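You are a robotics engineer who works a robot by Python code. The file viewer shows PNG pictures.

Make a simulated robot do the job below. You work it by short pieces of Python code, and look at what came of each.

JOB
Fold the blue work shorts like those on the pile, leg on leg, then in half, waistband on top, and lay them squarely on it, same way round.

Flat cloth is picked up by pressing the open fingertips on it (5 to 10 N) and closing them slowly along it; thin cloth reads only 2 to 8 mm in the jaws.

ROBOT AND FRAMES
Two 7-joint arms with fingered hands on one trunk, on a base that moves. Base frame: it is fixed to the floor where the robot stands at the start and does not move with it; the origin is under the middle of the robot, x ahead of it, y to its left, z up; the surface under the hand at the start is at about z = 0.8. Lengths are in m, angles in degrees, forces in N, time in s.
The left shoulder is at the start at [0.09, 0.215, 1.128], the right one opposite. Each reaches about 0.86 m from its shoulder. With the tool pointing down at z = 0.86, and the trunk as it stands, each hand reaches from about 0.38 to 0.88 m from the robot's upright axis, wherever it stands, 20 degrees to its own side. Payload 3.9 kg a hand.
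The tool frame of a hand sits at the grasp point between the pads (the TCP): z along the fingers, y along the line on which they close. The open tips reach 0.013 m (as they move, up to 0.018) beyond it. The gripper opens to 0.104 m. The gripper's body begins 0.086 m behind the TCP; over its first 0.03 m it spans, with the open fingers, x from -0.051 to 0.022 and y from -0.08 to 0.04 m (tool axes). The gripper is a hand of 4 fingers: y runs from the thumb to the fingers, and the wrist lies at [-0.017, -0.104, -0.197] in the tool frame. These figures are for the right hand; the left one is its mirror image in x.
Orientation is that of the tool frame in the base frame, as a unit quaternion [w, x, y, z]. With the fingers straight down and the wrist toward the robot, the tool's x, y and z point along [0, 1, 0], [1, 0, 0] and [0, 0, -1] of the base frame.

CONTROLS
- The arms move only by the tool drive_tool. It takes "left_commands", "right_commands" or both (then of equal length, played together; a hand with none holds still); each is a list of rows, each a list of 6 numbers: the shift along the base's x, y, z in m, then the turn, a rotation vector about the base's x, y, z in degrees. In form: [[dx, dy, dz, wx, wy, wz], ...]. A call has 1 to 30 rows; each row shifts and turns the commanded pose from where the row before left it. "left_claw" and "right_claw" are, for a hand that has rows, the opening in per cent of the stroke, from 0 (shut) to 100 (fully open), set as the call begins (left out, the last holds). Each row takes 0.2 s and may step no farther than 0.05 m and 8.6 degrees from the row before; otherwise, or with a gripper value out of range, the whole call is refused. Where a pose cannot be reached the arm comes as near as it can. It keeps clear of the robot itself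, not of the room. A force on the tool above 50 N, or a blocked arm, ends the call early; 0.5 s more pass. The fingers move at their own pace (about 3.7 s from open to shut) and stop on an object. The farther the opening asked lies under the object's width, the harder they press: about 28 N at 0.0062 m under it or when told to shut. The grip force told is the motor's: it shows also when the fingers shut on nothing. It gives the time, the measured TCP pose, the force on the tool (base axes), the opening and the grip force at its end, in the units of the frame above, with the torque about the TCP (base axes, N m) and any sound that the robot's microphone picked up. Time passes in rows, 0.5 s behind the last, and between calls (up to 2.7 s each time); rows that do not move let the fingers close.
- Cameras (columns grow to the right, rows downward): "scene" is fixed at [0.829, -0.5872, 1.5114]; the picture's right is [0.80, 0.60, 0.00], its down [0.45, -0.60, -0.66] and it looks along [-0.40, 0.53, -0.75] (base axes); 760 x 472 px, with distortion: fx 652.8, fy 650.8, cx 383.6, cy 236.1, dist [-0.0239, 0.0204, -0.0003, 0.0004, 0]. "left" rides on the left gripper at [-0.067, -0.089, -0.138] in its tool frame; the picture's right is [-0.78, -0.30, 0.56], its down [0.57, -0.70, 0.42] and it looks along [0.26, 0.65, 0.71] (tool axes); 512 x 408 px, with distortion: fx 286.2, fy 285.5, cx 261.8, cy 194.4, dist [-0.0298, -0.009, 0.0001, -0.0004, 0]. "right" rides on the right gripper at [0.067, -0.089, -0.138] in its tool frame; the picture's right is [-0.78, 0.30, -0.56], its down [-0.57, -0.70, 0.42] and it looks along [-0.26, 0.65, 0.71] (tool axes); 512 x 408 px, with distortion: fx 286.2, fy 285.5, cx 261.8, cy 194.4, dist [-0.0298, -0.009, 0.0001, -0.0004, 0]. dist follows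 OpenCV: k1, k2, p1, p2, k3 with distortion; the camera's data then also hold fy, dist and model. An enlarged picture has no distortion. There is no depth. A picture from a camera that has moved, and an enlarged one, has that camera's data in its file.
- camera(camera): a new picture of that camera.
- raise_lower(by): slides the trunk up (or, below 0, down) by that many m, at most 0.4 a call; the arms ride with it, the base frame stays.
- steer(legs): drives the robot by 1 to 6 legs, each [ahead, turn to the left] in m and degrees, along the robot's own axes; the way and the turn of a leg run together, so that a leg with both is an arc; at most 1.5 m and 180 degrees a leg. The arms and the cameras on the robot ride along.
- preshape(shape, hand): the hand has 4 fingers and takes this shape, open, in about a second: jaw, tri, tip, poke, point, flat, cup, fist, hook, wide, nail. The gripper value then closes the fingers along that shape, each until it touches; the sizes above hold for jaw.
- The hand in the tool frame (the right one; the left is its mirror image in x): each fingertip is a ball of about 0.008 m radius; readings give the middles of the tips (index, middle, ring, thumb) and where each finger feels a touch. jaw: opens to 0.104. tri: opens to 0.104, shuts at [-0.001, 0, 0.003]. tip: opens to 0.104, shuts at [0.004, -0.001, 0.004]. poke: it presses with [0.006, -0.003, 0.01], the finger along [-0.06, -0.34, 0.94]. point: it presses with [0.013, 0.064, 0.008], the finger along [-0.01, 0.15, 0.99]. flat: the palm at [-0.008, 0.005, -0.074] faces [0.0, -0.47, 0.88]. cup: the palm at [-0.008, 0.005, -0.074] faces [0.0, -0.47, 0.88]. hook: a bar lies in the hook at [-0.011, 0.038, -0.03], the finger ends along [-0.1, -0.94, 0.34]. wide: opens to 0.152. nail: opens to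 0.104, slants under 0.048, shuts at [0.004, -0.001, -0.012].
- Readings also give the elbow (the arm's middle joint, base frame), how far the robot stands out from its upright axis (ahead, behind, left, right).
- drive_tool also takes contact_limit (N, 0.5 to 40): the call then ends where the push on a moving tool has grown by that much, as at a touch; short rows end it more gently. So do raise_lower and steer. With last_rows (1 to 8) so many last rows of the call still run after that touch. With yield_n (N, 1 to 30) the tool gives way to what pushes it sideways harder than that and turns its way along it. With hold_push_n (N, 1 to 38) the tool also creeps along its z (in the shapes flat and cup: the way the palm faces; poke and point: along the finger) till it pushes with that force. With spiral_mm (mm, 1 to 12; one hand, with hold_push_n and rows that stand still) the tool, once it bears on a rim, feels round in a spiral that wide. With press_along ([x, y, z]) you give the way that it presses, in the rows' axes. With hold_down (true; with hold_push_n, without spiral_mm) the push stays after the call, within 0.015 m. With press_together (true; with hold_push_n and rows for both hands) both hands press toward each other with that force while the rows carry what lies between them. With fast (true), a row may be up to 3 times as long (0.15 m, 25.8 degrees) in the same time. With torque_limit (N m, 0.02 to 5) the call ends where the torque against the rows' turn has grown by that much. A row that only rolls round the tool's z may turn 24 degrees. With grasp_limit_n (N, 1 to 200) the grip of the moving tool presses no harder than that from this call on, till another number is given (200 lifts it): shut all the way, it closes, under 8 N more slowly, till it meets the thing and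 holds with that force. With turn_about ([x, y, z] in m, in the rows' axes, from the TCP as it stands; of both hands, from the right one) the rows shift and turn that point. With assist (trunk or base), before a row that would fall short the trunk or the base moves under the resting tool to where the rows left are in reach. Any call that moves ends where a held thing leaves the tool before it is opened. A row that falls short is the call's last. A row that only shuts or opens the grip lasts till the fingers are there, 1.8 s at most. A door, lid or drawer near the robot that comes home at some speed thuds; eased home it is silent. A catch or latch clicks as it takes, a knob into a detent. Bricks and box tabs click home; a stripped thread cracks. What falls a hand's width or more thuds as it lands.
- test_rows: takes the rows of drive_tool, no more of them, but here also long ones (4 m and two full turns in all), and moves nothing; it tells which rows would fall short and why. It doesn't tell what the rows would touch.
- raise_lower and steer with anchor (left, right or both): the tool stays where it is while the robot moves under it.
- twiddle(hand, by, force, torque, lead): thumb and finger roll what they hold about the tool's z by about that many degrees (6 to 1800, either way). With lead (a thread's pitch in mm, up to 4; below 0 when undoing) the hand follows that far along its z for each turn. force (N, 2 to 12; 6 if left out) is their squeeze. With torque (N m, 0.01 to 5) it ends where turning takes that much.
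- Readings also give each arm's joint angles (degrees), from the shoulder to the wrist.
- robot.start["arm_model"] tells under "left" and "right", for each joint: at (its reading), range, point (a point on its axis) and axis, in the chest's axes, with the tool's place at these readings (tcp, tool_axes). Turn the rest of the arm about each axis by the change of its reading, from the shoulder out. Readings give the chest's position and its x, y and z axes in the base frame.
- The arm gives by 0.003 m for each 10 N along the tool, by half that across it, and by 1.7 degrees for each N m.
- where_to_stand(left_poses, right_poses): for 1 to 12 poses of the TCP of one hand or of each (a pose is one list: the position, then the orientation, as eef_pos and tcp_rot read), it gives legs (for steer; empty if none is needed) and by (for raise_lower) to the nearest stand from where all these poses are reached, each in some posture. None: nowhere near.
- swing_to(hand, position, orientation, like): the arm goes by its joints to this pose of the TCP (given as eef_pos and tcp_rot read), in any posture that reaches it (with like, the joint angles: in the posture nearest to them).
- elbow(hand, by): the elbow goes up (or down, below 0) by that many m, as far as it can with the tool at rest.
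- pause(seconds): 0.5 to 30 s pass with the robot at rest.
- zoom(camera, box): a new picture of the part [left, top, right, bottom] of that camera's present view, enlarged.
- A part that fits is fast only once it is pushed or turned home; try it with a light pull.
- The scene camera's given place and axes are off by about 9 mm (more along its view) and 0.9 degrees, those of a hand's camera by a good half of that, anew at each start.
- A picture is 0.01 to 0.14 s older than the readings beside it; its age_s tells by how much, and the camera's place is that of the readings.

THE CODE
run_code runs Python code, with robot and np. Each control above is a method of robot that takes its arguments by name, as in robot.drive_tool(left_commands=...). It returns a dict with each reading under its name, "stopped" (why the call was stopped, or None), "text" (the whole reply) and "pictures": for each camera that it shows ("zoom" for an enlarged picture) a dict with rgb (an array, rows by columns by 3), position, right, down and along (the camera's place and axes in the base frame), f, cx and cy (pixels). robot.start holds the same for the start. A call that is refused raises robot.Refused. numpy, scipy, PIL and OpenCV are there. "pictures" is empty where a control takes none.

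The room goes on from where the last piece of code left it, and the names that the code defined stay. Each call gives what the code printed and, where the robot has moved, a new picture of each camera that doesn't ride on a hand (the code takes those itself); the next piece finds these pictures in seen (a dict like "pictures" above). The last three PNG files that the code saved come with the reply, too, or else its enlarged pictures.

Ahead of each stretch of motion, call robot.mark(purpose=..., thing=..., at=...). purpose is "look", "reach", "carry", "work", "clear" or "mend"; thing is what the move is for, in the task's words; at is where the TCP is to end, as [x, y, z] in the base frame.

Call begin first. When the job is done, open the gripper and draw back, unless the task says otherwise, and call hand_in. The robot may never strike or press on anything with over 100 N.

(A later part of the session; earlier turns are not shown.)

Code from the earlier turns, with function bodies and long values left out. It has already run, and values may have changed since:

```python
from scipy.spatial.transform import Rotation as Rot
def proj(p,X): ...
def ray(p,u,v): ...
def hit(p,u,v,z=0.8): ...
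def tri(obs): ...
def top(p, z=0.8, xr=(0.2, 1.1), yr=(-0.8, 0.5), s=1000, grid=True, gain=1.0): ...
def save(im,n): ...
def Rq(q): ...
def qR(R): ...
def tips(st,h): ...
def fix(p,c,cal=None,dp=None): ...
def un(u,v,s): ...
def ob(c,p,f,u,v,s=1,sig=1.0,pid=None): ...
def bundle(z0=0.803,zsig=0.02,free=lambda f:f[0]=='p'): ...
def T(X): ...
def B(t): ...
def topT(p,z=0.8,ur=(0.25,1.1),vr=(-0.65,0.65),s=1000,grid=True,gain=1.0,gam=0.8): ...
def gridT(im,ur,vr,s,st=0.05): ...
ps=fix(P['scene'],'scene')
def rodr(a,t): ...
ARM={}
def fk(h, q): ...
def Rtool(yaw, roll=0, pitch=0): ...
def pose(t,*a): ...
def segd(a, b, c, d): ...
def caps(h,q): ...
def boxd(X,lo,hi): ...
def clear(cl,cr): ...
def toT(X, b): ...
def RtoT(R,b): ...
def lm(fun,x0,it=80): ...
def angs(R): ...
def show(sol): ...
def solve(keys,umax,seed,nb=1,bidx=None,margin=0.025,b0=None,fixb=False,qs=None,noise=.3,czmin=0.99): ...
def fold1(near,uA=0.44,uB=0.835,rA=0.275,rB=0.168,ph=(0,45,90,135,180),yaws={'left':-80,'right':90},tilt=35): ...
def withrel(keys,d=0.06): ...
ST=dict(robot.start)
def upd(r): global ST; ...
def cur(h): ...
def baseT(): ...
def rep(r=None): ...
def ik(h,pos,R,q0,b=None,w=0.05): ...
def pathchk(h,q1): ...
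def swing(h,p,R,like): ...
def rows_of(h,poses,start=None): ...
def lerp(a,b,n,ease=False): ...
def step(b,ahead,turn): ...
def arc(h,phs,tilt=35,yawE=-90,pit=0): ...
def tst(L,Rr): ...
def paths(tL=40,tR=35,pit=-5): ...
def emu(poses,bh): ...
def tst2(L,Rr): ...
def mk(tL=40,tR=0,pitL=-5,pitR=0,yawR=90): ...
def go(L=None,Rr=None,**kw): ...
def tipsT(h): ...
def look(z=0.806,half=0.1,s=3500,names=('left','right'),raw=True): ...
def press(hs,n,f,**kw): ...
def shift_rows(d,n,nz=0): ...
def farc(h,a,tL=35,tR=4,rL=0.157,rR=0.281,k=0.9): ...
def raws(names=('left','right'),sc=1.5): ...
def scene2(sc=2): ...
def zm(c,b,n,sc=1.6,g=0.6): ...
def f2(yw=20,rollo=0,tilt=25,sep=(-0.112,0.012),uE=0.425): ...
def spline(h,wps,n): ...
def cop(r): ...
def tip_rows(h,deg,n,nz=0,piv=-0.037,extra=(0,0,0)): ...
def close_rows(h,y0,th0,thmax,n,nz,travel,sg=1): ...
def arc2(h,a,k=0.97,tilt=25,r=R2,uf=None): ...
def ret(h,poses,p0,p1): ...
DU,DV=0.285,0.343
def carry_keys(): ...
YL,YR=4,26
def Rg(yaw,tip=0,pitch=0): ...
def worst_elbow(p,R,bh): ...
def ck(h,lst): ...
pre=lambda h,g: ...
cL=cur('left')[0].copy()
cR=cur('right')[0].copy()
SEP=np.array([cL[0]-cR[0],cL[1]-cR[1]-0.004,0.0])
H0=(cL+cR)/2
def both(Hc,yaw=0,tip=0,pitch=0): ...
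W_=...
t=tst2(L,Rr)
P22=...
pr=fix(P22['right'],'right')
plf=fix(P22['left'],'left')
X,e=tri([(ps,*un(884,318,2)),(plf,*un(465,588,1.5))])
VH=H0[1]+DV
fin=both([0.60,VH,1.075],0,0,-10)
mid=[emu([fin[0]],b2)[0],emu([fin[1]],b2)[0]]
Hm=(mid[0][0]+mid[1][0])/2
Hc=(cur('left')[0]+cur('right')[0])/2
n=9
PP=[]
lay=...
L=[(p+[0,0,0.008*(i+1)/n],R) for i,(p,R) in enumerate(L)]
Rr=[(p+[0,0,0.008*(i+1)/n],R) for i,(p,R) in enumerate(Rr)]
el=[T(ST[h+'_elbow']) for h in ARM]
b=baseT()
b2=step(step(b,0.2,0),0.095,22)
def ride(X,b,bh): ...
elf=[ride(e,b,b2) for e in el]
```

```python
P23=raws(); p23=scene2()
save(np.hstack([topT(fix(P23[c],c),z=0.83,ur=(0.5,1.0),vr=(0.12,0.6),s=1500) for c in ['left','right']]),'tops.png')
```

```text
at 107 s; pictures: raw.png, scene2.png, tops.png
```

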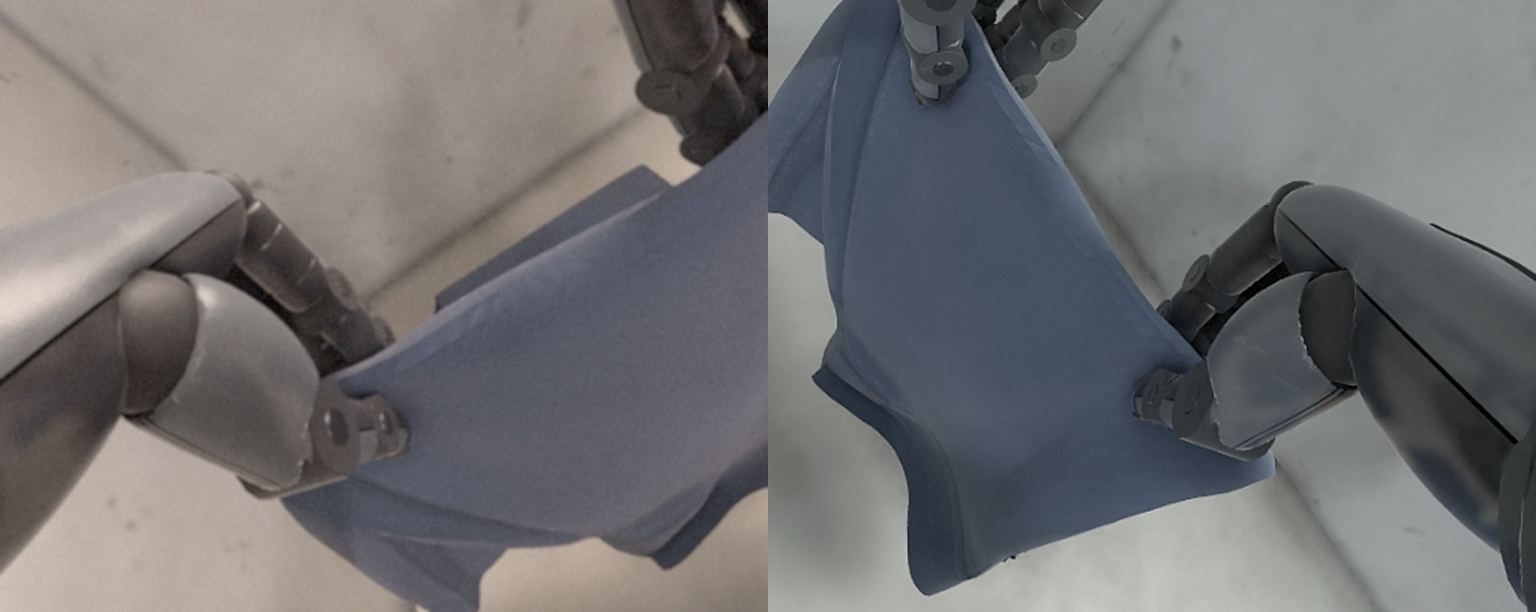

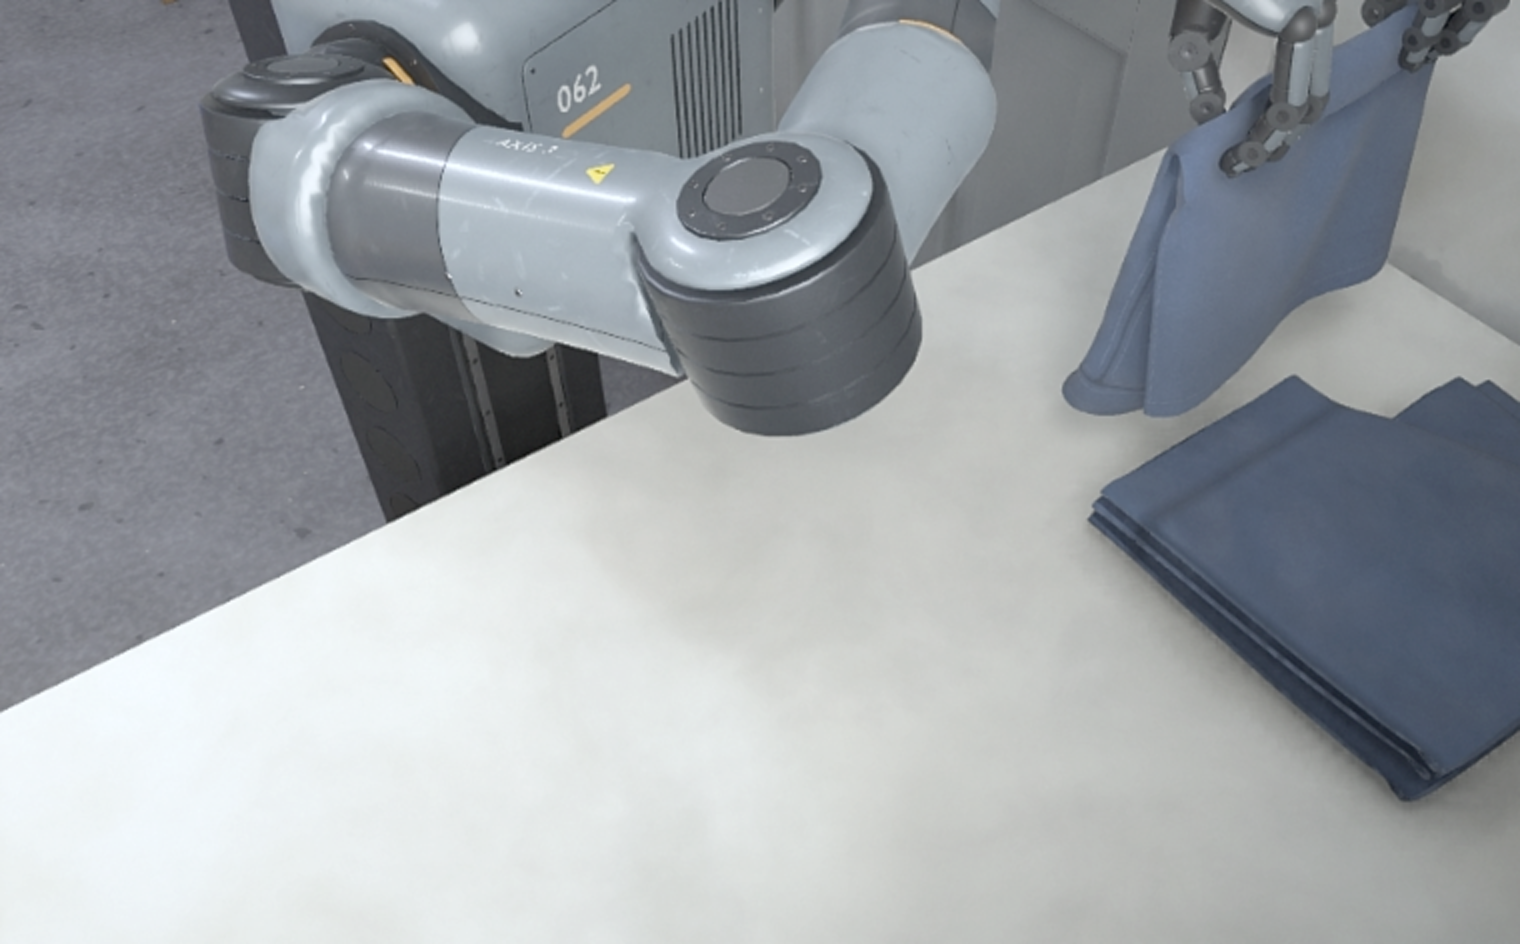

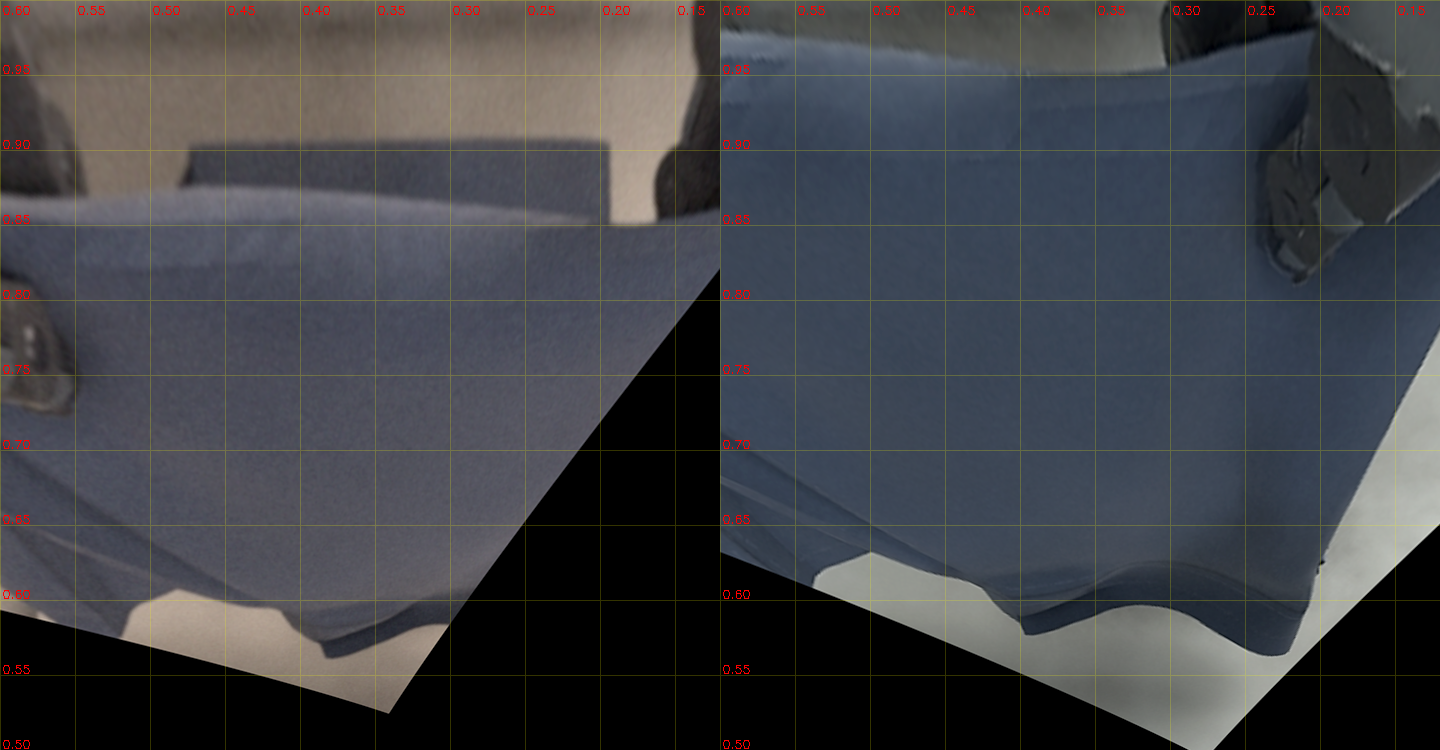

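```python
SEP[1]-=0.003; VH=0.342
W_=[(0.618,1.078,-10),(0.631,1.064,-10),(0.647,1.044,-9),(0.664,1.022,-8),(0.683,1.002,-6),(0.705,0.987,-4),(0.727,0.972,-2),(0.745,0.956,0),(0.760,0.940,1)]
PP=[both([u,VH,z],0,0,pt) for u,z,pt in W_]
L=[p[0] for p in PP];Rr=[p[1] for p in PP]; t=tst2(L,Rr); print(t)
if t.startswith('every'):
    r=go(L,Rr); print([T(ST[h+'_elbow']) for h in ARM])
    P24=raws(); p24=scene2()
```

```text
every row is in reach
t 108.9 stopped: None
left [0.7558 0.4174 0.939 ] [ 4.2 -0.   1. ] F [-0.2 -0.4 -0.2] w 0.0 g 28.3 [41.3, 56.6, -27.1, 108.1, 56.1, -78.7, 27.8]
right [0.7643 0.2678 0.9397] [25.8 -0.1  0.9] F [-0.1 -0.3 -1.2] w 0.0 g 27.6 [84.6, 34.0, -74.9, 101.5, 53.6, -80.6, 82.3]
base [ 0.2386 -0.0138] 20.2 1.1027 clear 0.007
left_fingertips: [[-0.0068, 0.0028, 0.0048], [0.0105, 0.0046, 0.0051], [0.0304, 0.0015, 0.0009], [0.0044, -0.0183, 0.0031]]
right_fingertips: [[0.0071, 0.008, 0.0046], [-0.0104, 0.0057, 0.0052], [-0.0295, 0.0023, 0.0003], [0.0002, -0.0145, 0.0027]]
left joints allow a turn about the tool's z of: [120.0, -20.0]
right joints allow a turn about the tool's z of: [20.0, -130.0]
[array([0.3307, 0.481 , 1.0092]), array([ 0.6873, -0.1446,  1.1188])]
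at 109 s; pictures: scene, raw.png, scene2.png
```

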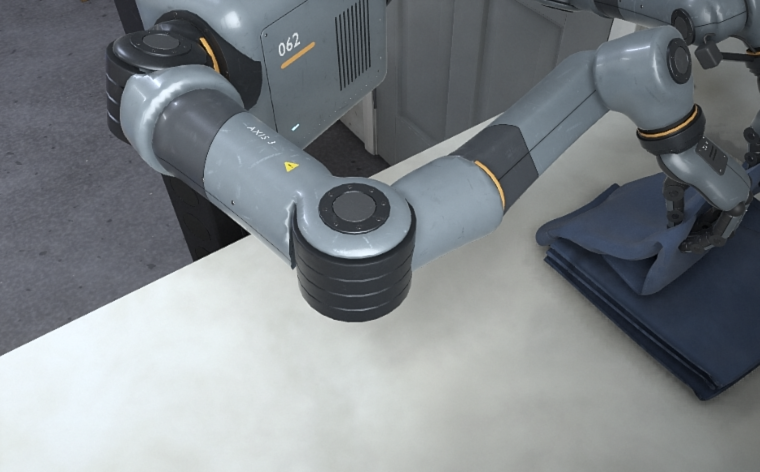

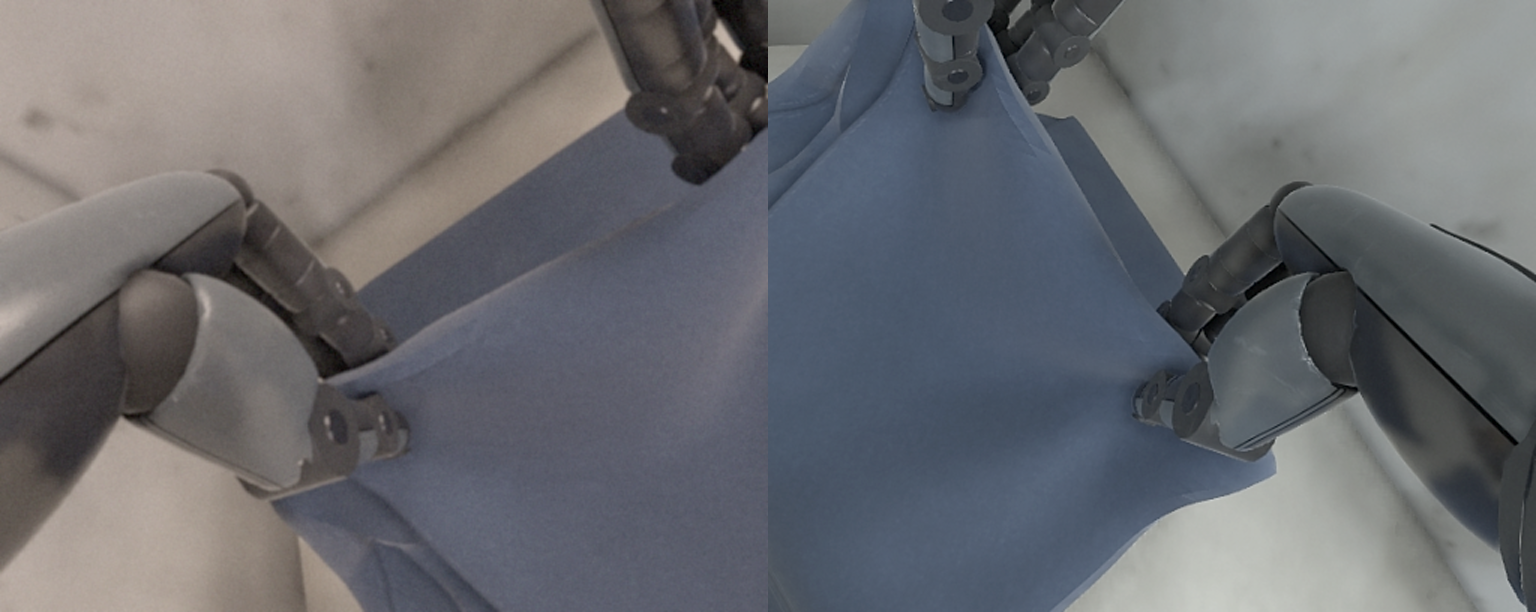

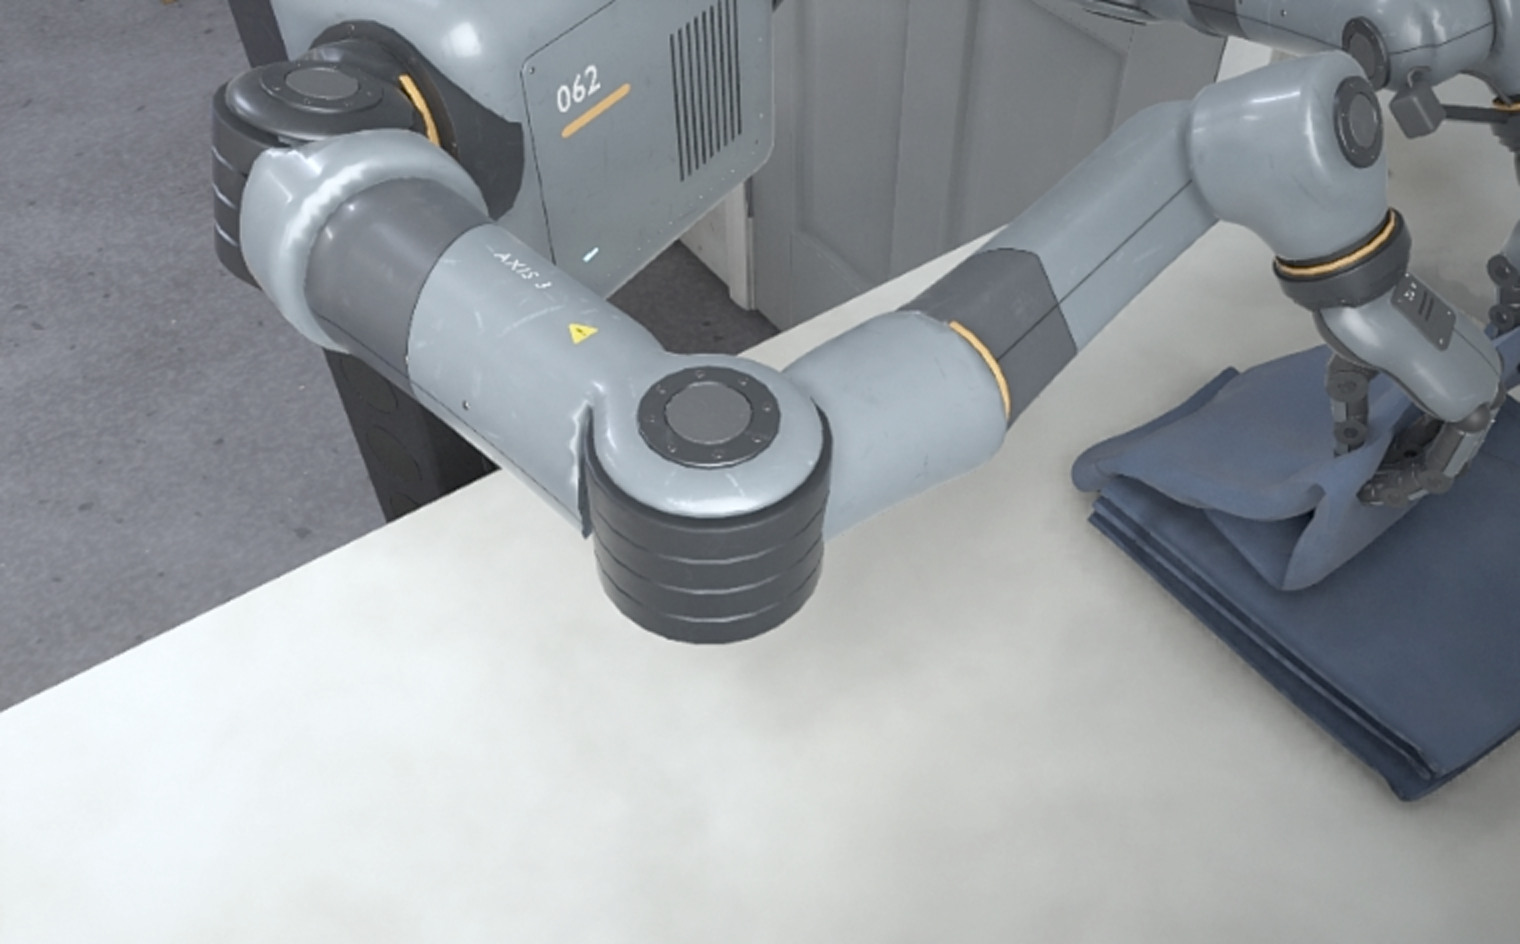

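```python
W_=[(0.775,0.925,2),(0.794,0.907,4),(0.813,0.889,6),(0.830,0.873,8),(0.843,0.861,9),(0.850,0.854,10)]
PP=[both([u,VH,z],0,0,pt) for u,z,pt in W_]
L=[p[0] for p in PP];Rr=[p[1] for p in PP]; t=tst2(L,Rr); print(t)
if t.startswith('every'):
    r=go(L,Rr); print([T(ST[h+'_elbow']) for h in ARM])
    P25=raws(); p25=scene2()
    save(np.hstack([topT(fix(P25[c],c),z=0.84,ur=(0.55,1.0),vr=(0.12,0.6),s=1500) for c in ['left','right']]),'tops.png')
```

```text
every row is in reach
t 110.7 stopped: None
left [0.8407 0.4152 0.8635] [ 3.9  0.3 10.3] F [-6.  -0.3 10.4] w 0.0 g 27.6 [57.2, 38.9, -41.0, 73.3, 54.4, -75.5, 18.0]
right [0.8461 0.2678 0.8681] [26.4  0.5 10.4] F [-9.7 -1.2 21.3] w 0.0 g 28.1 [79.9, 28.1, -75.5, 76.7, 62.4, -66.6, 65.1]
base [ 0.2384 -0.0138] 20.3 1.1028 clear 0.009
left_fingertips: [[-0.0068, 0.0028, 0.0048], [0.0105, 0.0046, 0.0051], [0.0304, 0.0015, 0.0009], [0.0037, -0.0187, 0.0031]]
right_fingertips: [[0.0071, 0.008, 0.0046], [-0.0109, 0.0082, 0.0064], [-0.0299, 0.0032, 0.0011], [0.0006, -0.014, 0.0027]]
left joints allow a turn about the tool's z of: [50.0, -20.0]
right joints allow a turn about the tool's z of: [10.0, -70.0]
[array([0.4311, 0.4226, 1.014 ]), array([ 0.6814, -0.1242,  1.0852])]
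at 112 s; pictures: scene, raw.png, scene2.png, tops.png
```

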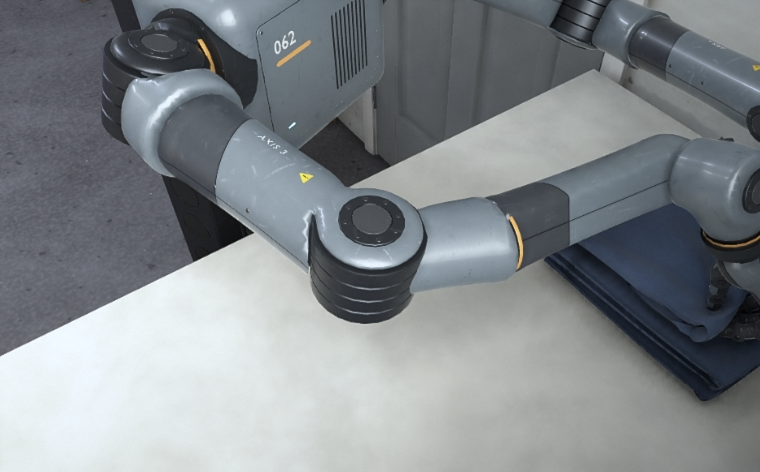

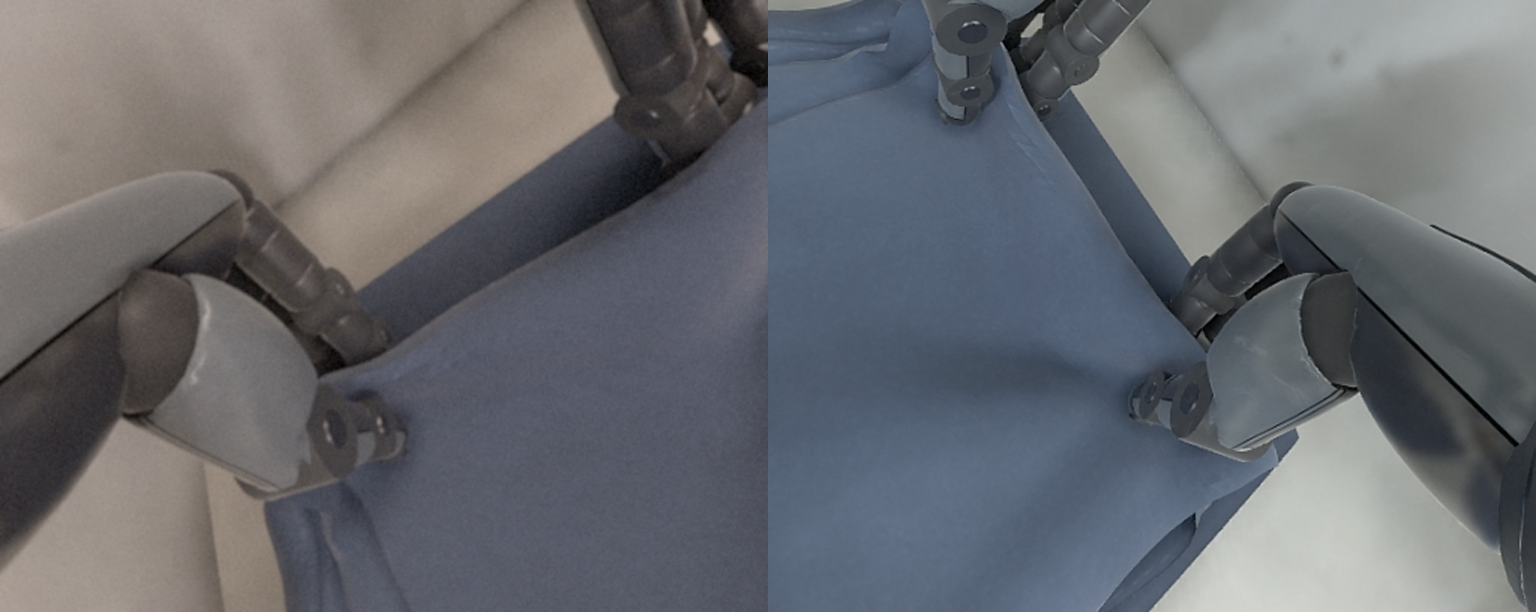

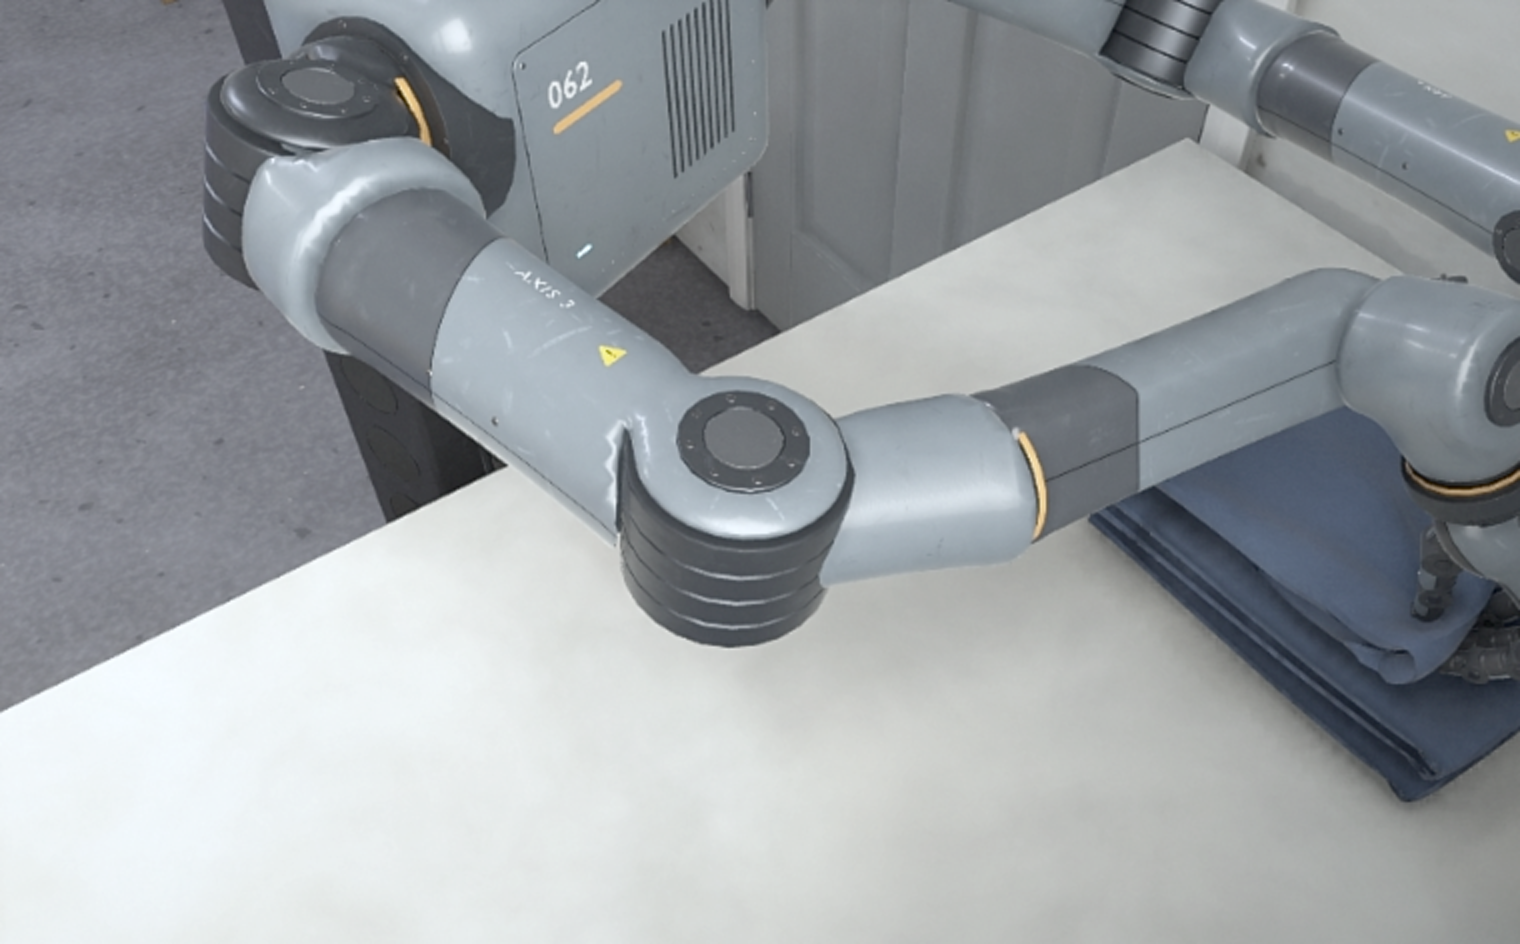

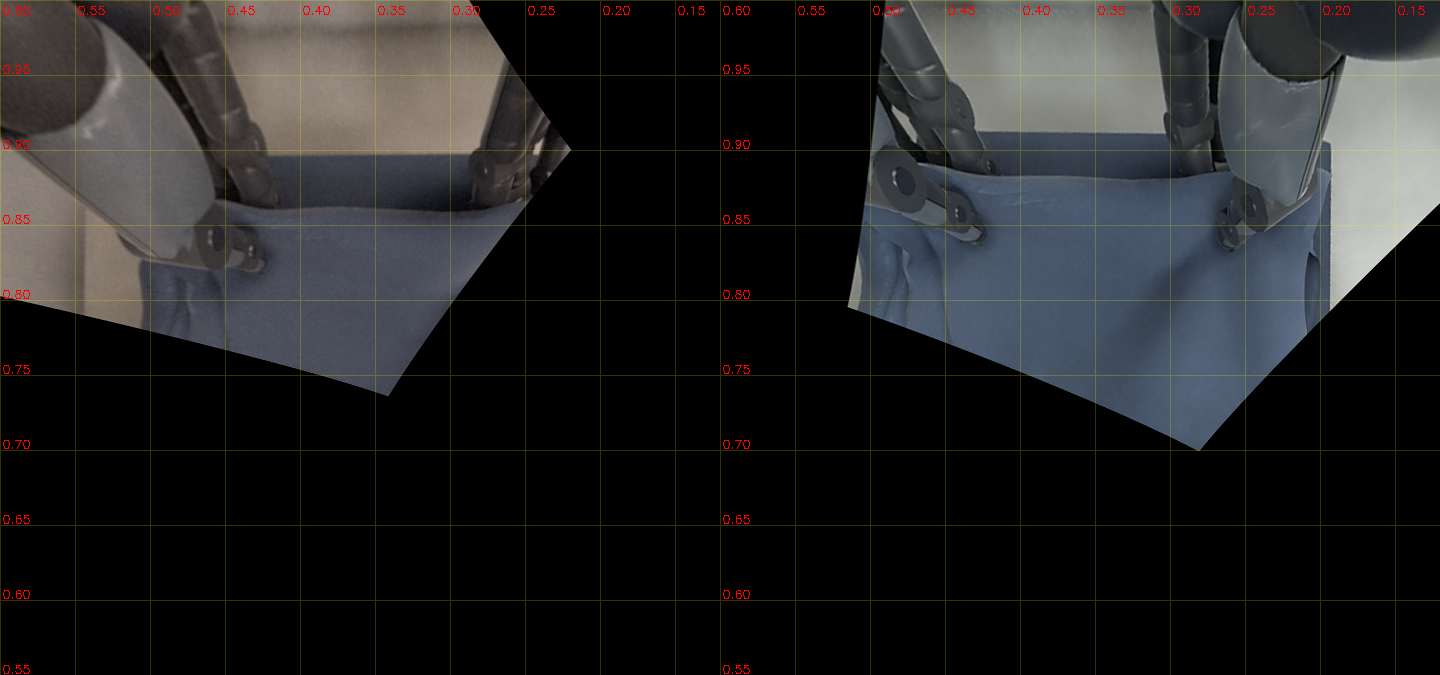

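```python
r=go(left_commands=shift_rows([-0.002,0,0.019],2),right_commands=shift_rows([-0.003,0,0.023],2))
P26=raws(); p26=scene2()
save(np.hstack([topT(fix(p26,'scene'),z=z,ur=(0.55,1.0),vr=(0.1,0.5),s=1800) for z in [0.835,0.86]]),'tops.png')
zm('scene',[600,230,760,410],'d1');
```

```text
t 116.0 stopped: None
left [0.8432 0.417  0.8741] [ 3.8  0.1 10. ] F [-0.6 -0.8  0.3] w 0.0 g 28.1 [57.5, 39.9, -40.0, 75.1, 54.9, -76.8, 18.4]
right [0.85   0.2664 0.8778] [26.1  0.2 10.2] F [-1.4  0.6  0.6] w 0.0 g 27.9 [80.6, 29.0, -74.5, 78.2, 62.5, -68.4, 65.4]
base [ 0.2386 -0.0138] 20.2 1.1023 clear 0.01
left_fingertips: [[-0.0069, 0.0017, 0.0039], [0.0116, 0.003, 0.0049], [0.0304, 0.0015, 0.0009], [0.0037, -0.0187, 0.0031]]
right_fingertips: [[0.0076, 0.0075, 0.0046], [-0.0109, 0.0057, 0.0044], [-0.029, 0.0006, -0.0004], [0.0006, -0.014, 0.0027]]
left joints allow a turn about the tool's z of: [50.0, -10.0]
right joints allow a turn about the tool's z of: [10.0, -80.0]
at 117 s; pictures: scene, scene2.png, tops.png, zd1.png
```

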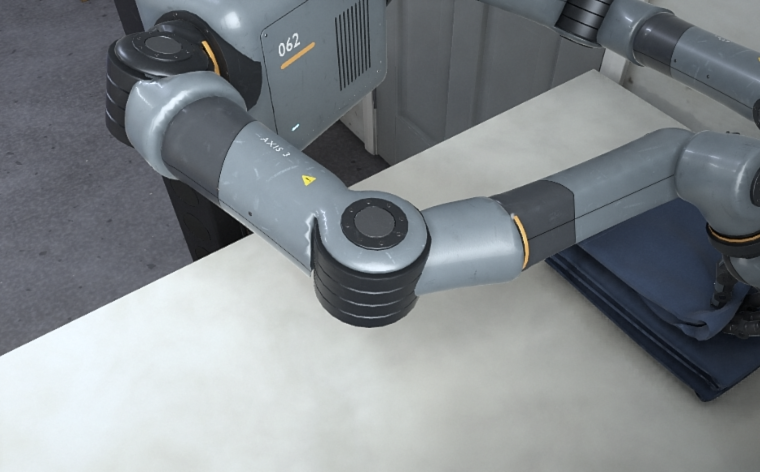

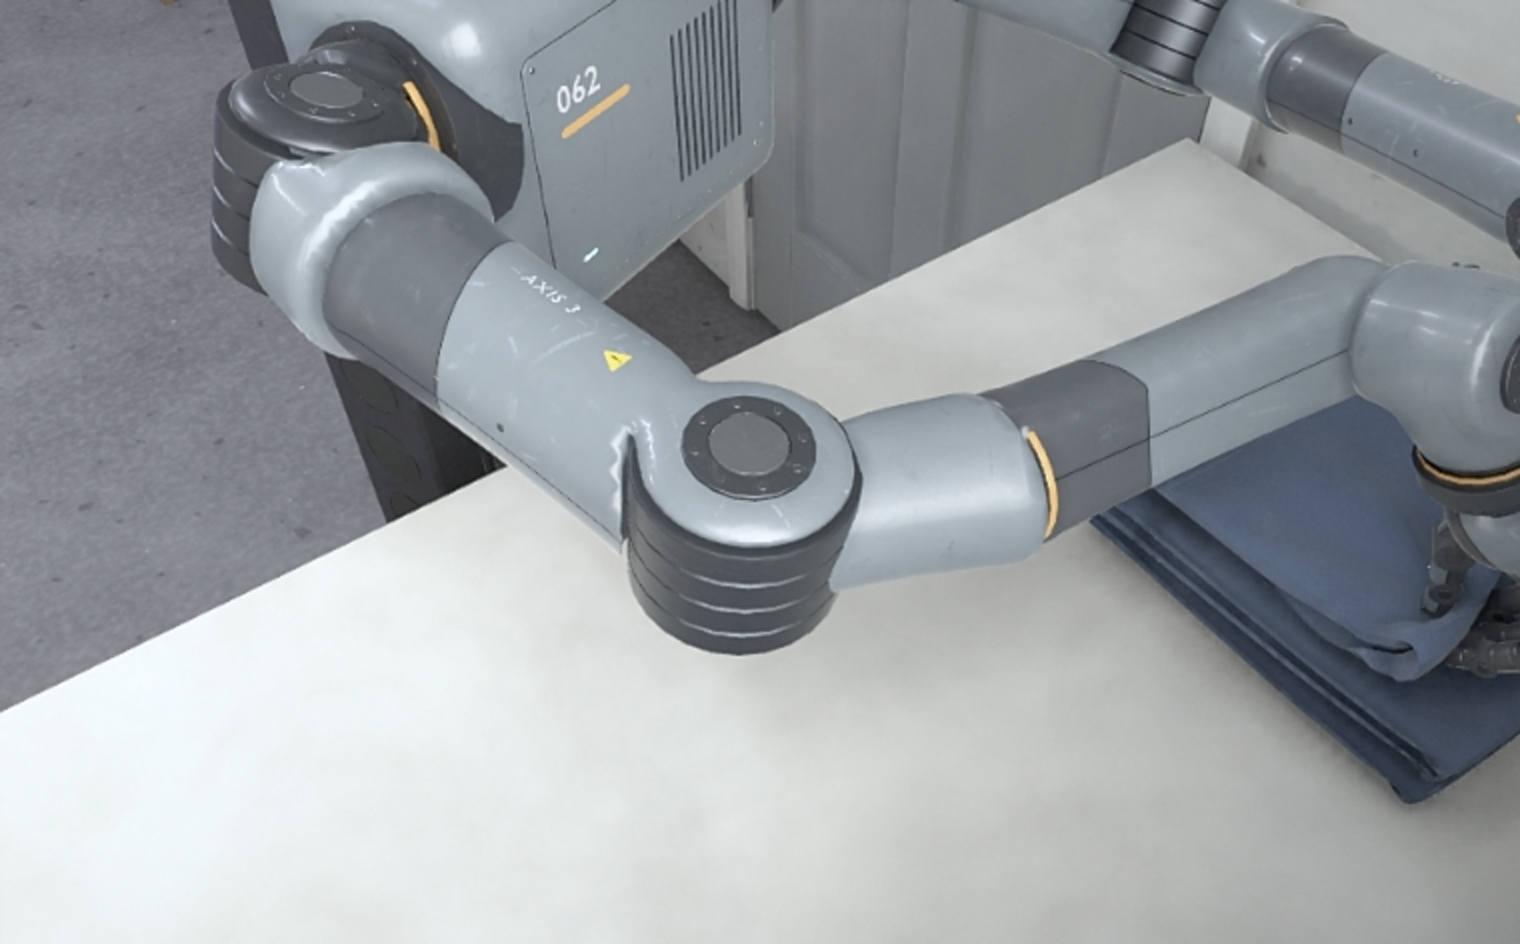

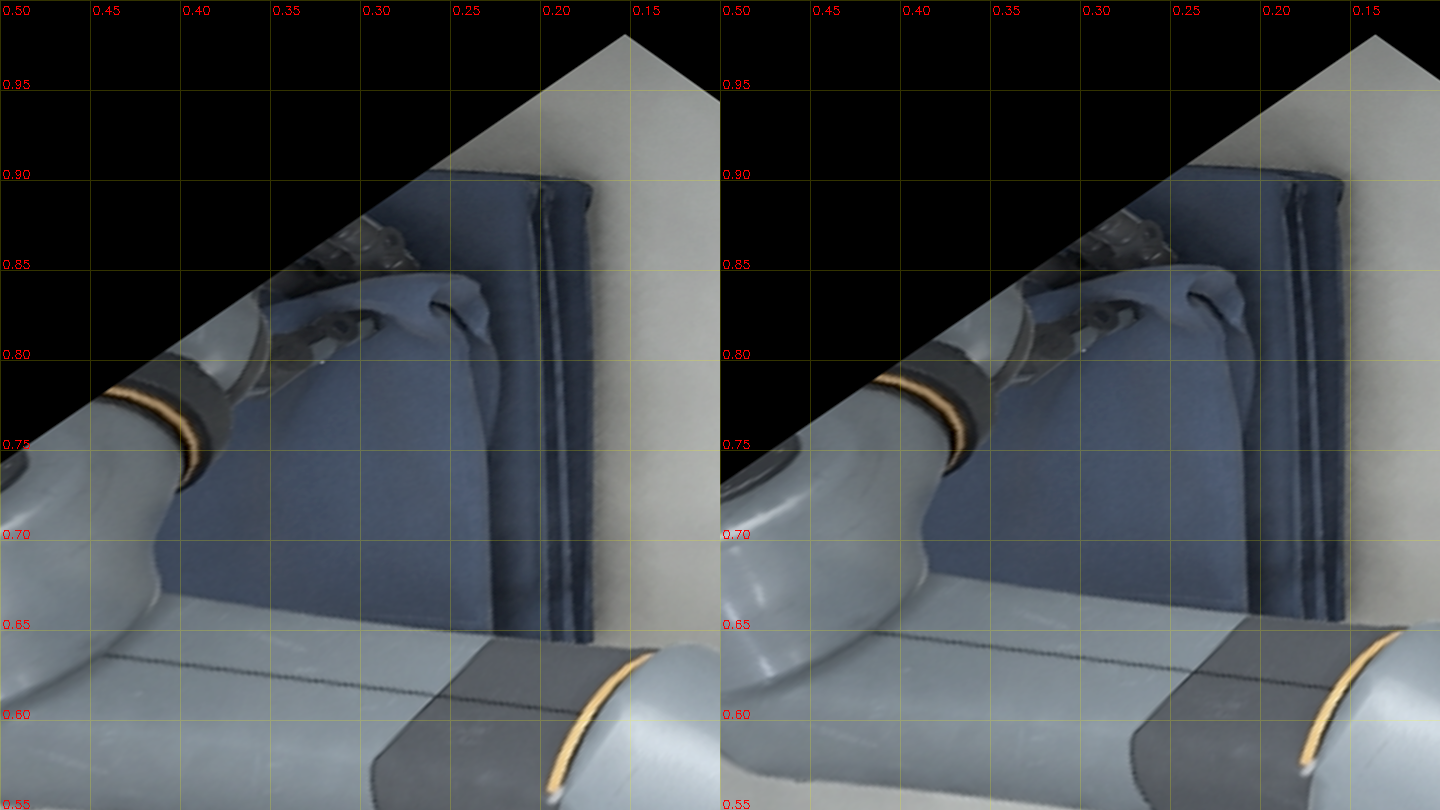

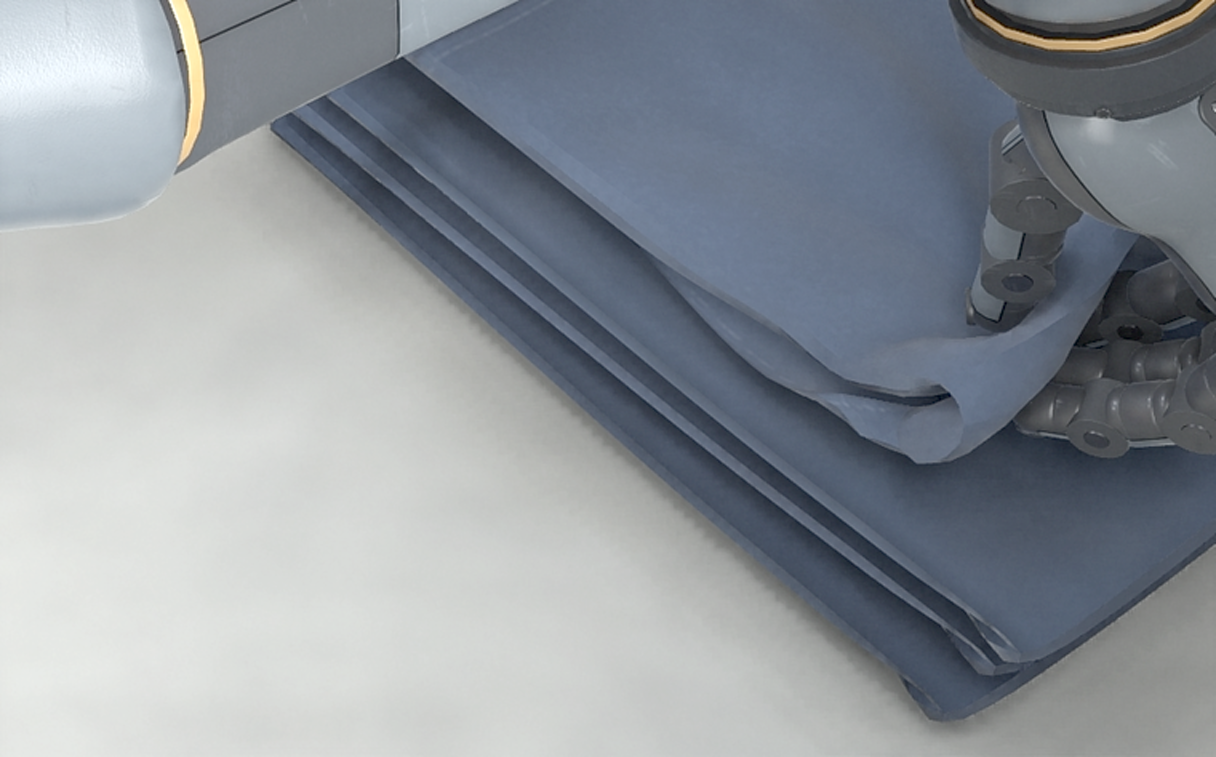

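```python
pl,Rl=cur('left'); prr,Rr0=cur('right')
dL=[(pl+[0.004*i,-0.0007*i,0.0003*i],Rg(YL,0,10-i)) for i in (1,2,3)]; dR=[(prr+[0.0058*i,-0.0007*i,0.0003*i],Rg(YR,0,10-i)) for i in (1,2,3)]
def rel(h,p0,yaw):
    y=np.array([np.cos(np.radians(yaw)),np.sin(np.radians(yaw)),0]); out=[]
    for d,dz,pt in [(0,0,7),(0.001,0,6),(0.004,0,5),(0.007,0.0005,4),(0.010,0.001,3),(0.013,0.002,2),(0.016,0.003,1),(0.020,0.005,0),(0.026,0.011,-2),(0.032,0.024,-5),(0.034,0.042,-8)]:
        out.append((p0+y*d+[0,0,dz],Rg(yaw,0,pt)))
    return out
oL=rel('left',dL[-1][0],YL); oR=rel('right',dR[-1][0],YR)
t=tst2(dL+oL,dR+oR); print(t)
if t.startswith('every'):
    r=go(dL,dR)
    robot.mark(purpose='clear',thing='folded blue work shorts: let go on the pile',at=list(map(float,B(oR[-1][0]))))
    r=go(oL,oR,left_claw=50,right_claw=50); print([T(ST[h+'_elbow']) for h in ARM])
    P27=raws(); p27=scene2()
    save(np.hstack([topT(fix(P27[c],c),z=0.85,ur=(0.55,1.0),vr=(0.12,0.6),s=1500) for c in ['left','right']]),'tops.png')
```

```text
every row is in reach
t 117.7 stopped: None
left [0.8556 0.4146 0.8749] [ 4.  -0.1  7. ] F [-0.4 -0.3  0.4] w 0.0 g 27.5 [57.2, 39.2, -39.8, 74.6, 53.4, -73.7, 18.8]
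right [0.8673 0.2645 0.8787] [26. -0.  7.] F [-2.4  0.7  0.9] w 0.0 g 27.3 [80.7, 28.9, -75.4, 76.8, 59.8, -67.0, 65.0]
base [ 0.2386 -0.0138] 20.3 1.1023 clear 0.009
left_fingertips: [[-0.0069, 0.0017, 0.0039], [0.0116, 0.003, 0.0049], [0.0304, 0.0015, 0.0009], [0.0037, -0.0187, 0.0031]]
right_fingertips: [[0.0076, 0.0075, 0.0046], [-0.0109, 0.0057, 0.0044], [-0.0302, 0.0015, -0.0001], [0.0006, -0.014, 0.0027]]
left joints allow a turn about the tool's z of: [50.0, -10.0]
right joints allow a turn about the tool's z of: [10.0, -70.0]
t 120.8 stopped: None
left [0.8889 0.4175 0.9168] [ 3.8  0.1 -7.8] F [0.  0.2 0.2] w 0.0526 g 0.1 [54.2, 40.6, -36.1, 79.8, 47.5, -62.6, 21.2]
right [0.8986 0.2792 0.9195] [25.9  0.  -7.9] F [ 0.2 -0.3 -0.3] w 0.0526 g 0.0 [84.3, 28.2, -79.4, 76.8, 46.8, -65.8, 70.5]
base [ 0.2386 -0.0138] 20.2 1.1033 clear -0.004
left_fingertips: [[-0.0105, 0.0336, 0.0039], [0.0104, 0.0346, 0.0039], [0.0316, 0.0349, 0.0], [0.0002, -0.0348, 0.0027]]
right_fingertips: [[0.0096, 0.034, 0.0041], [-0.0116, 0.0338, 0.0038], [-0.0321, 0.0333, 0.0007], [-0.0006, -0.0352, 0.0031]]
left joints allow a turn about the tool's z of: [60.0, -10.0]
right joints allow a turn about the tool's z of: [10.0, -80.0]
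[array([0.4177, 0.431 , 1.0069]), array([ 0.6811, -0.1172,  1.1069])]
at 121 s; pictures: scene, raw.png, scene2.png, tops.png
```

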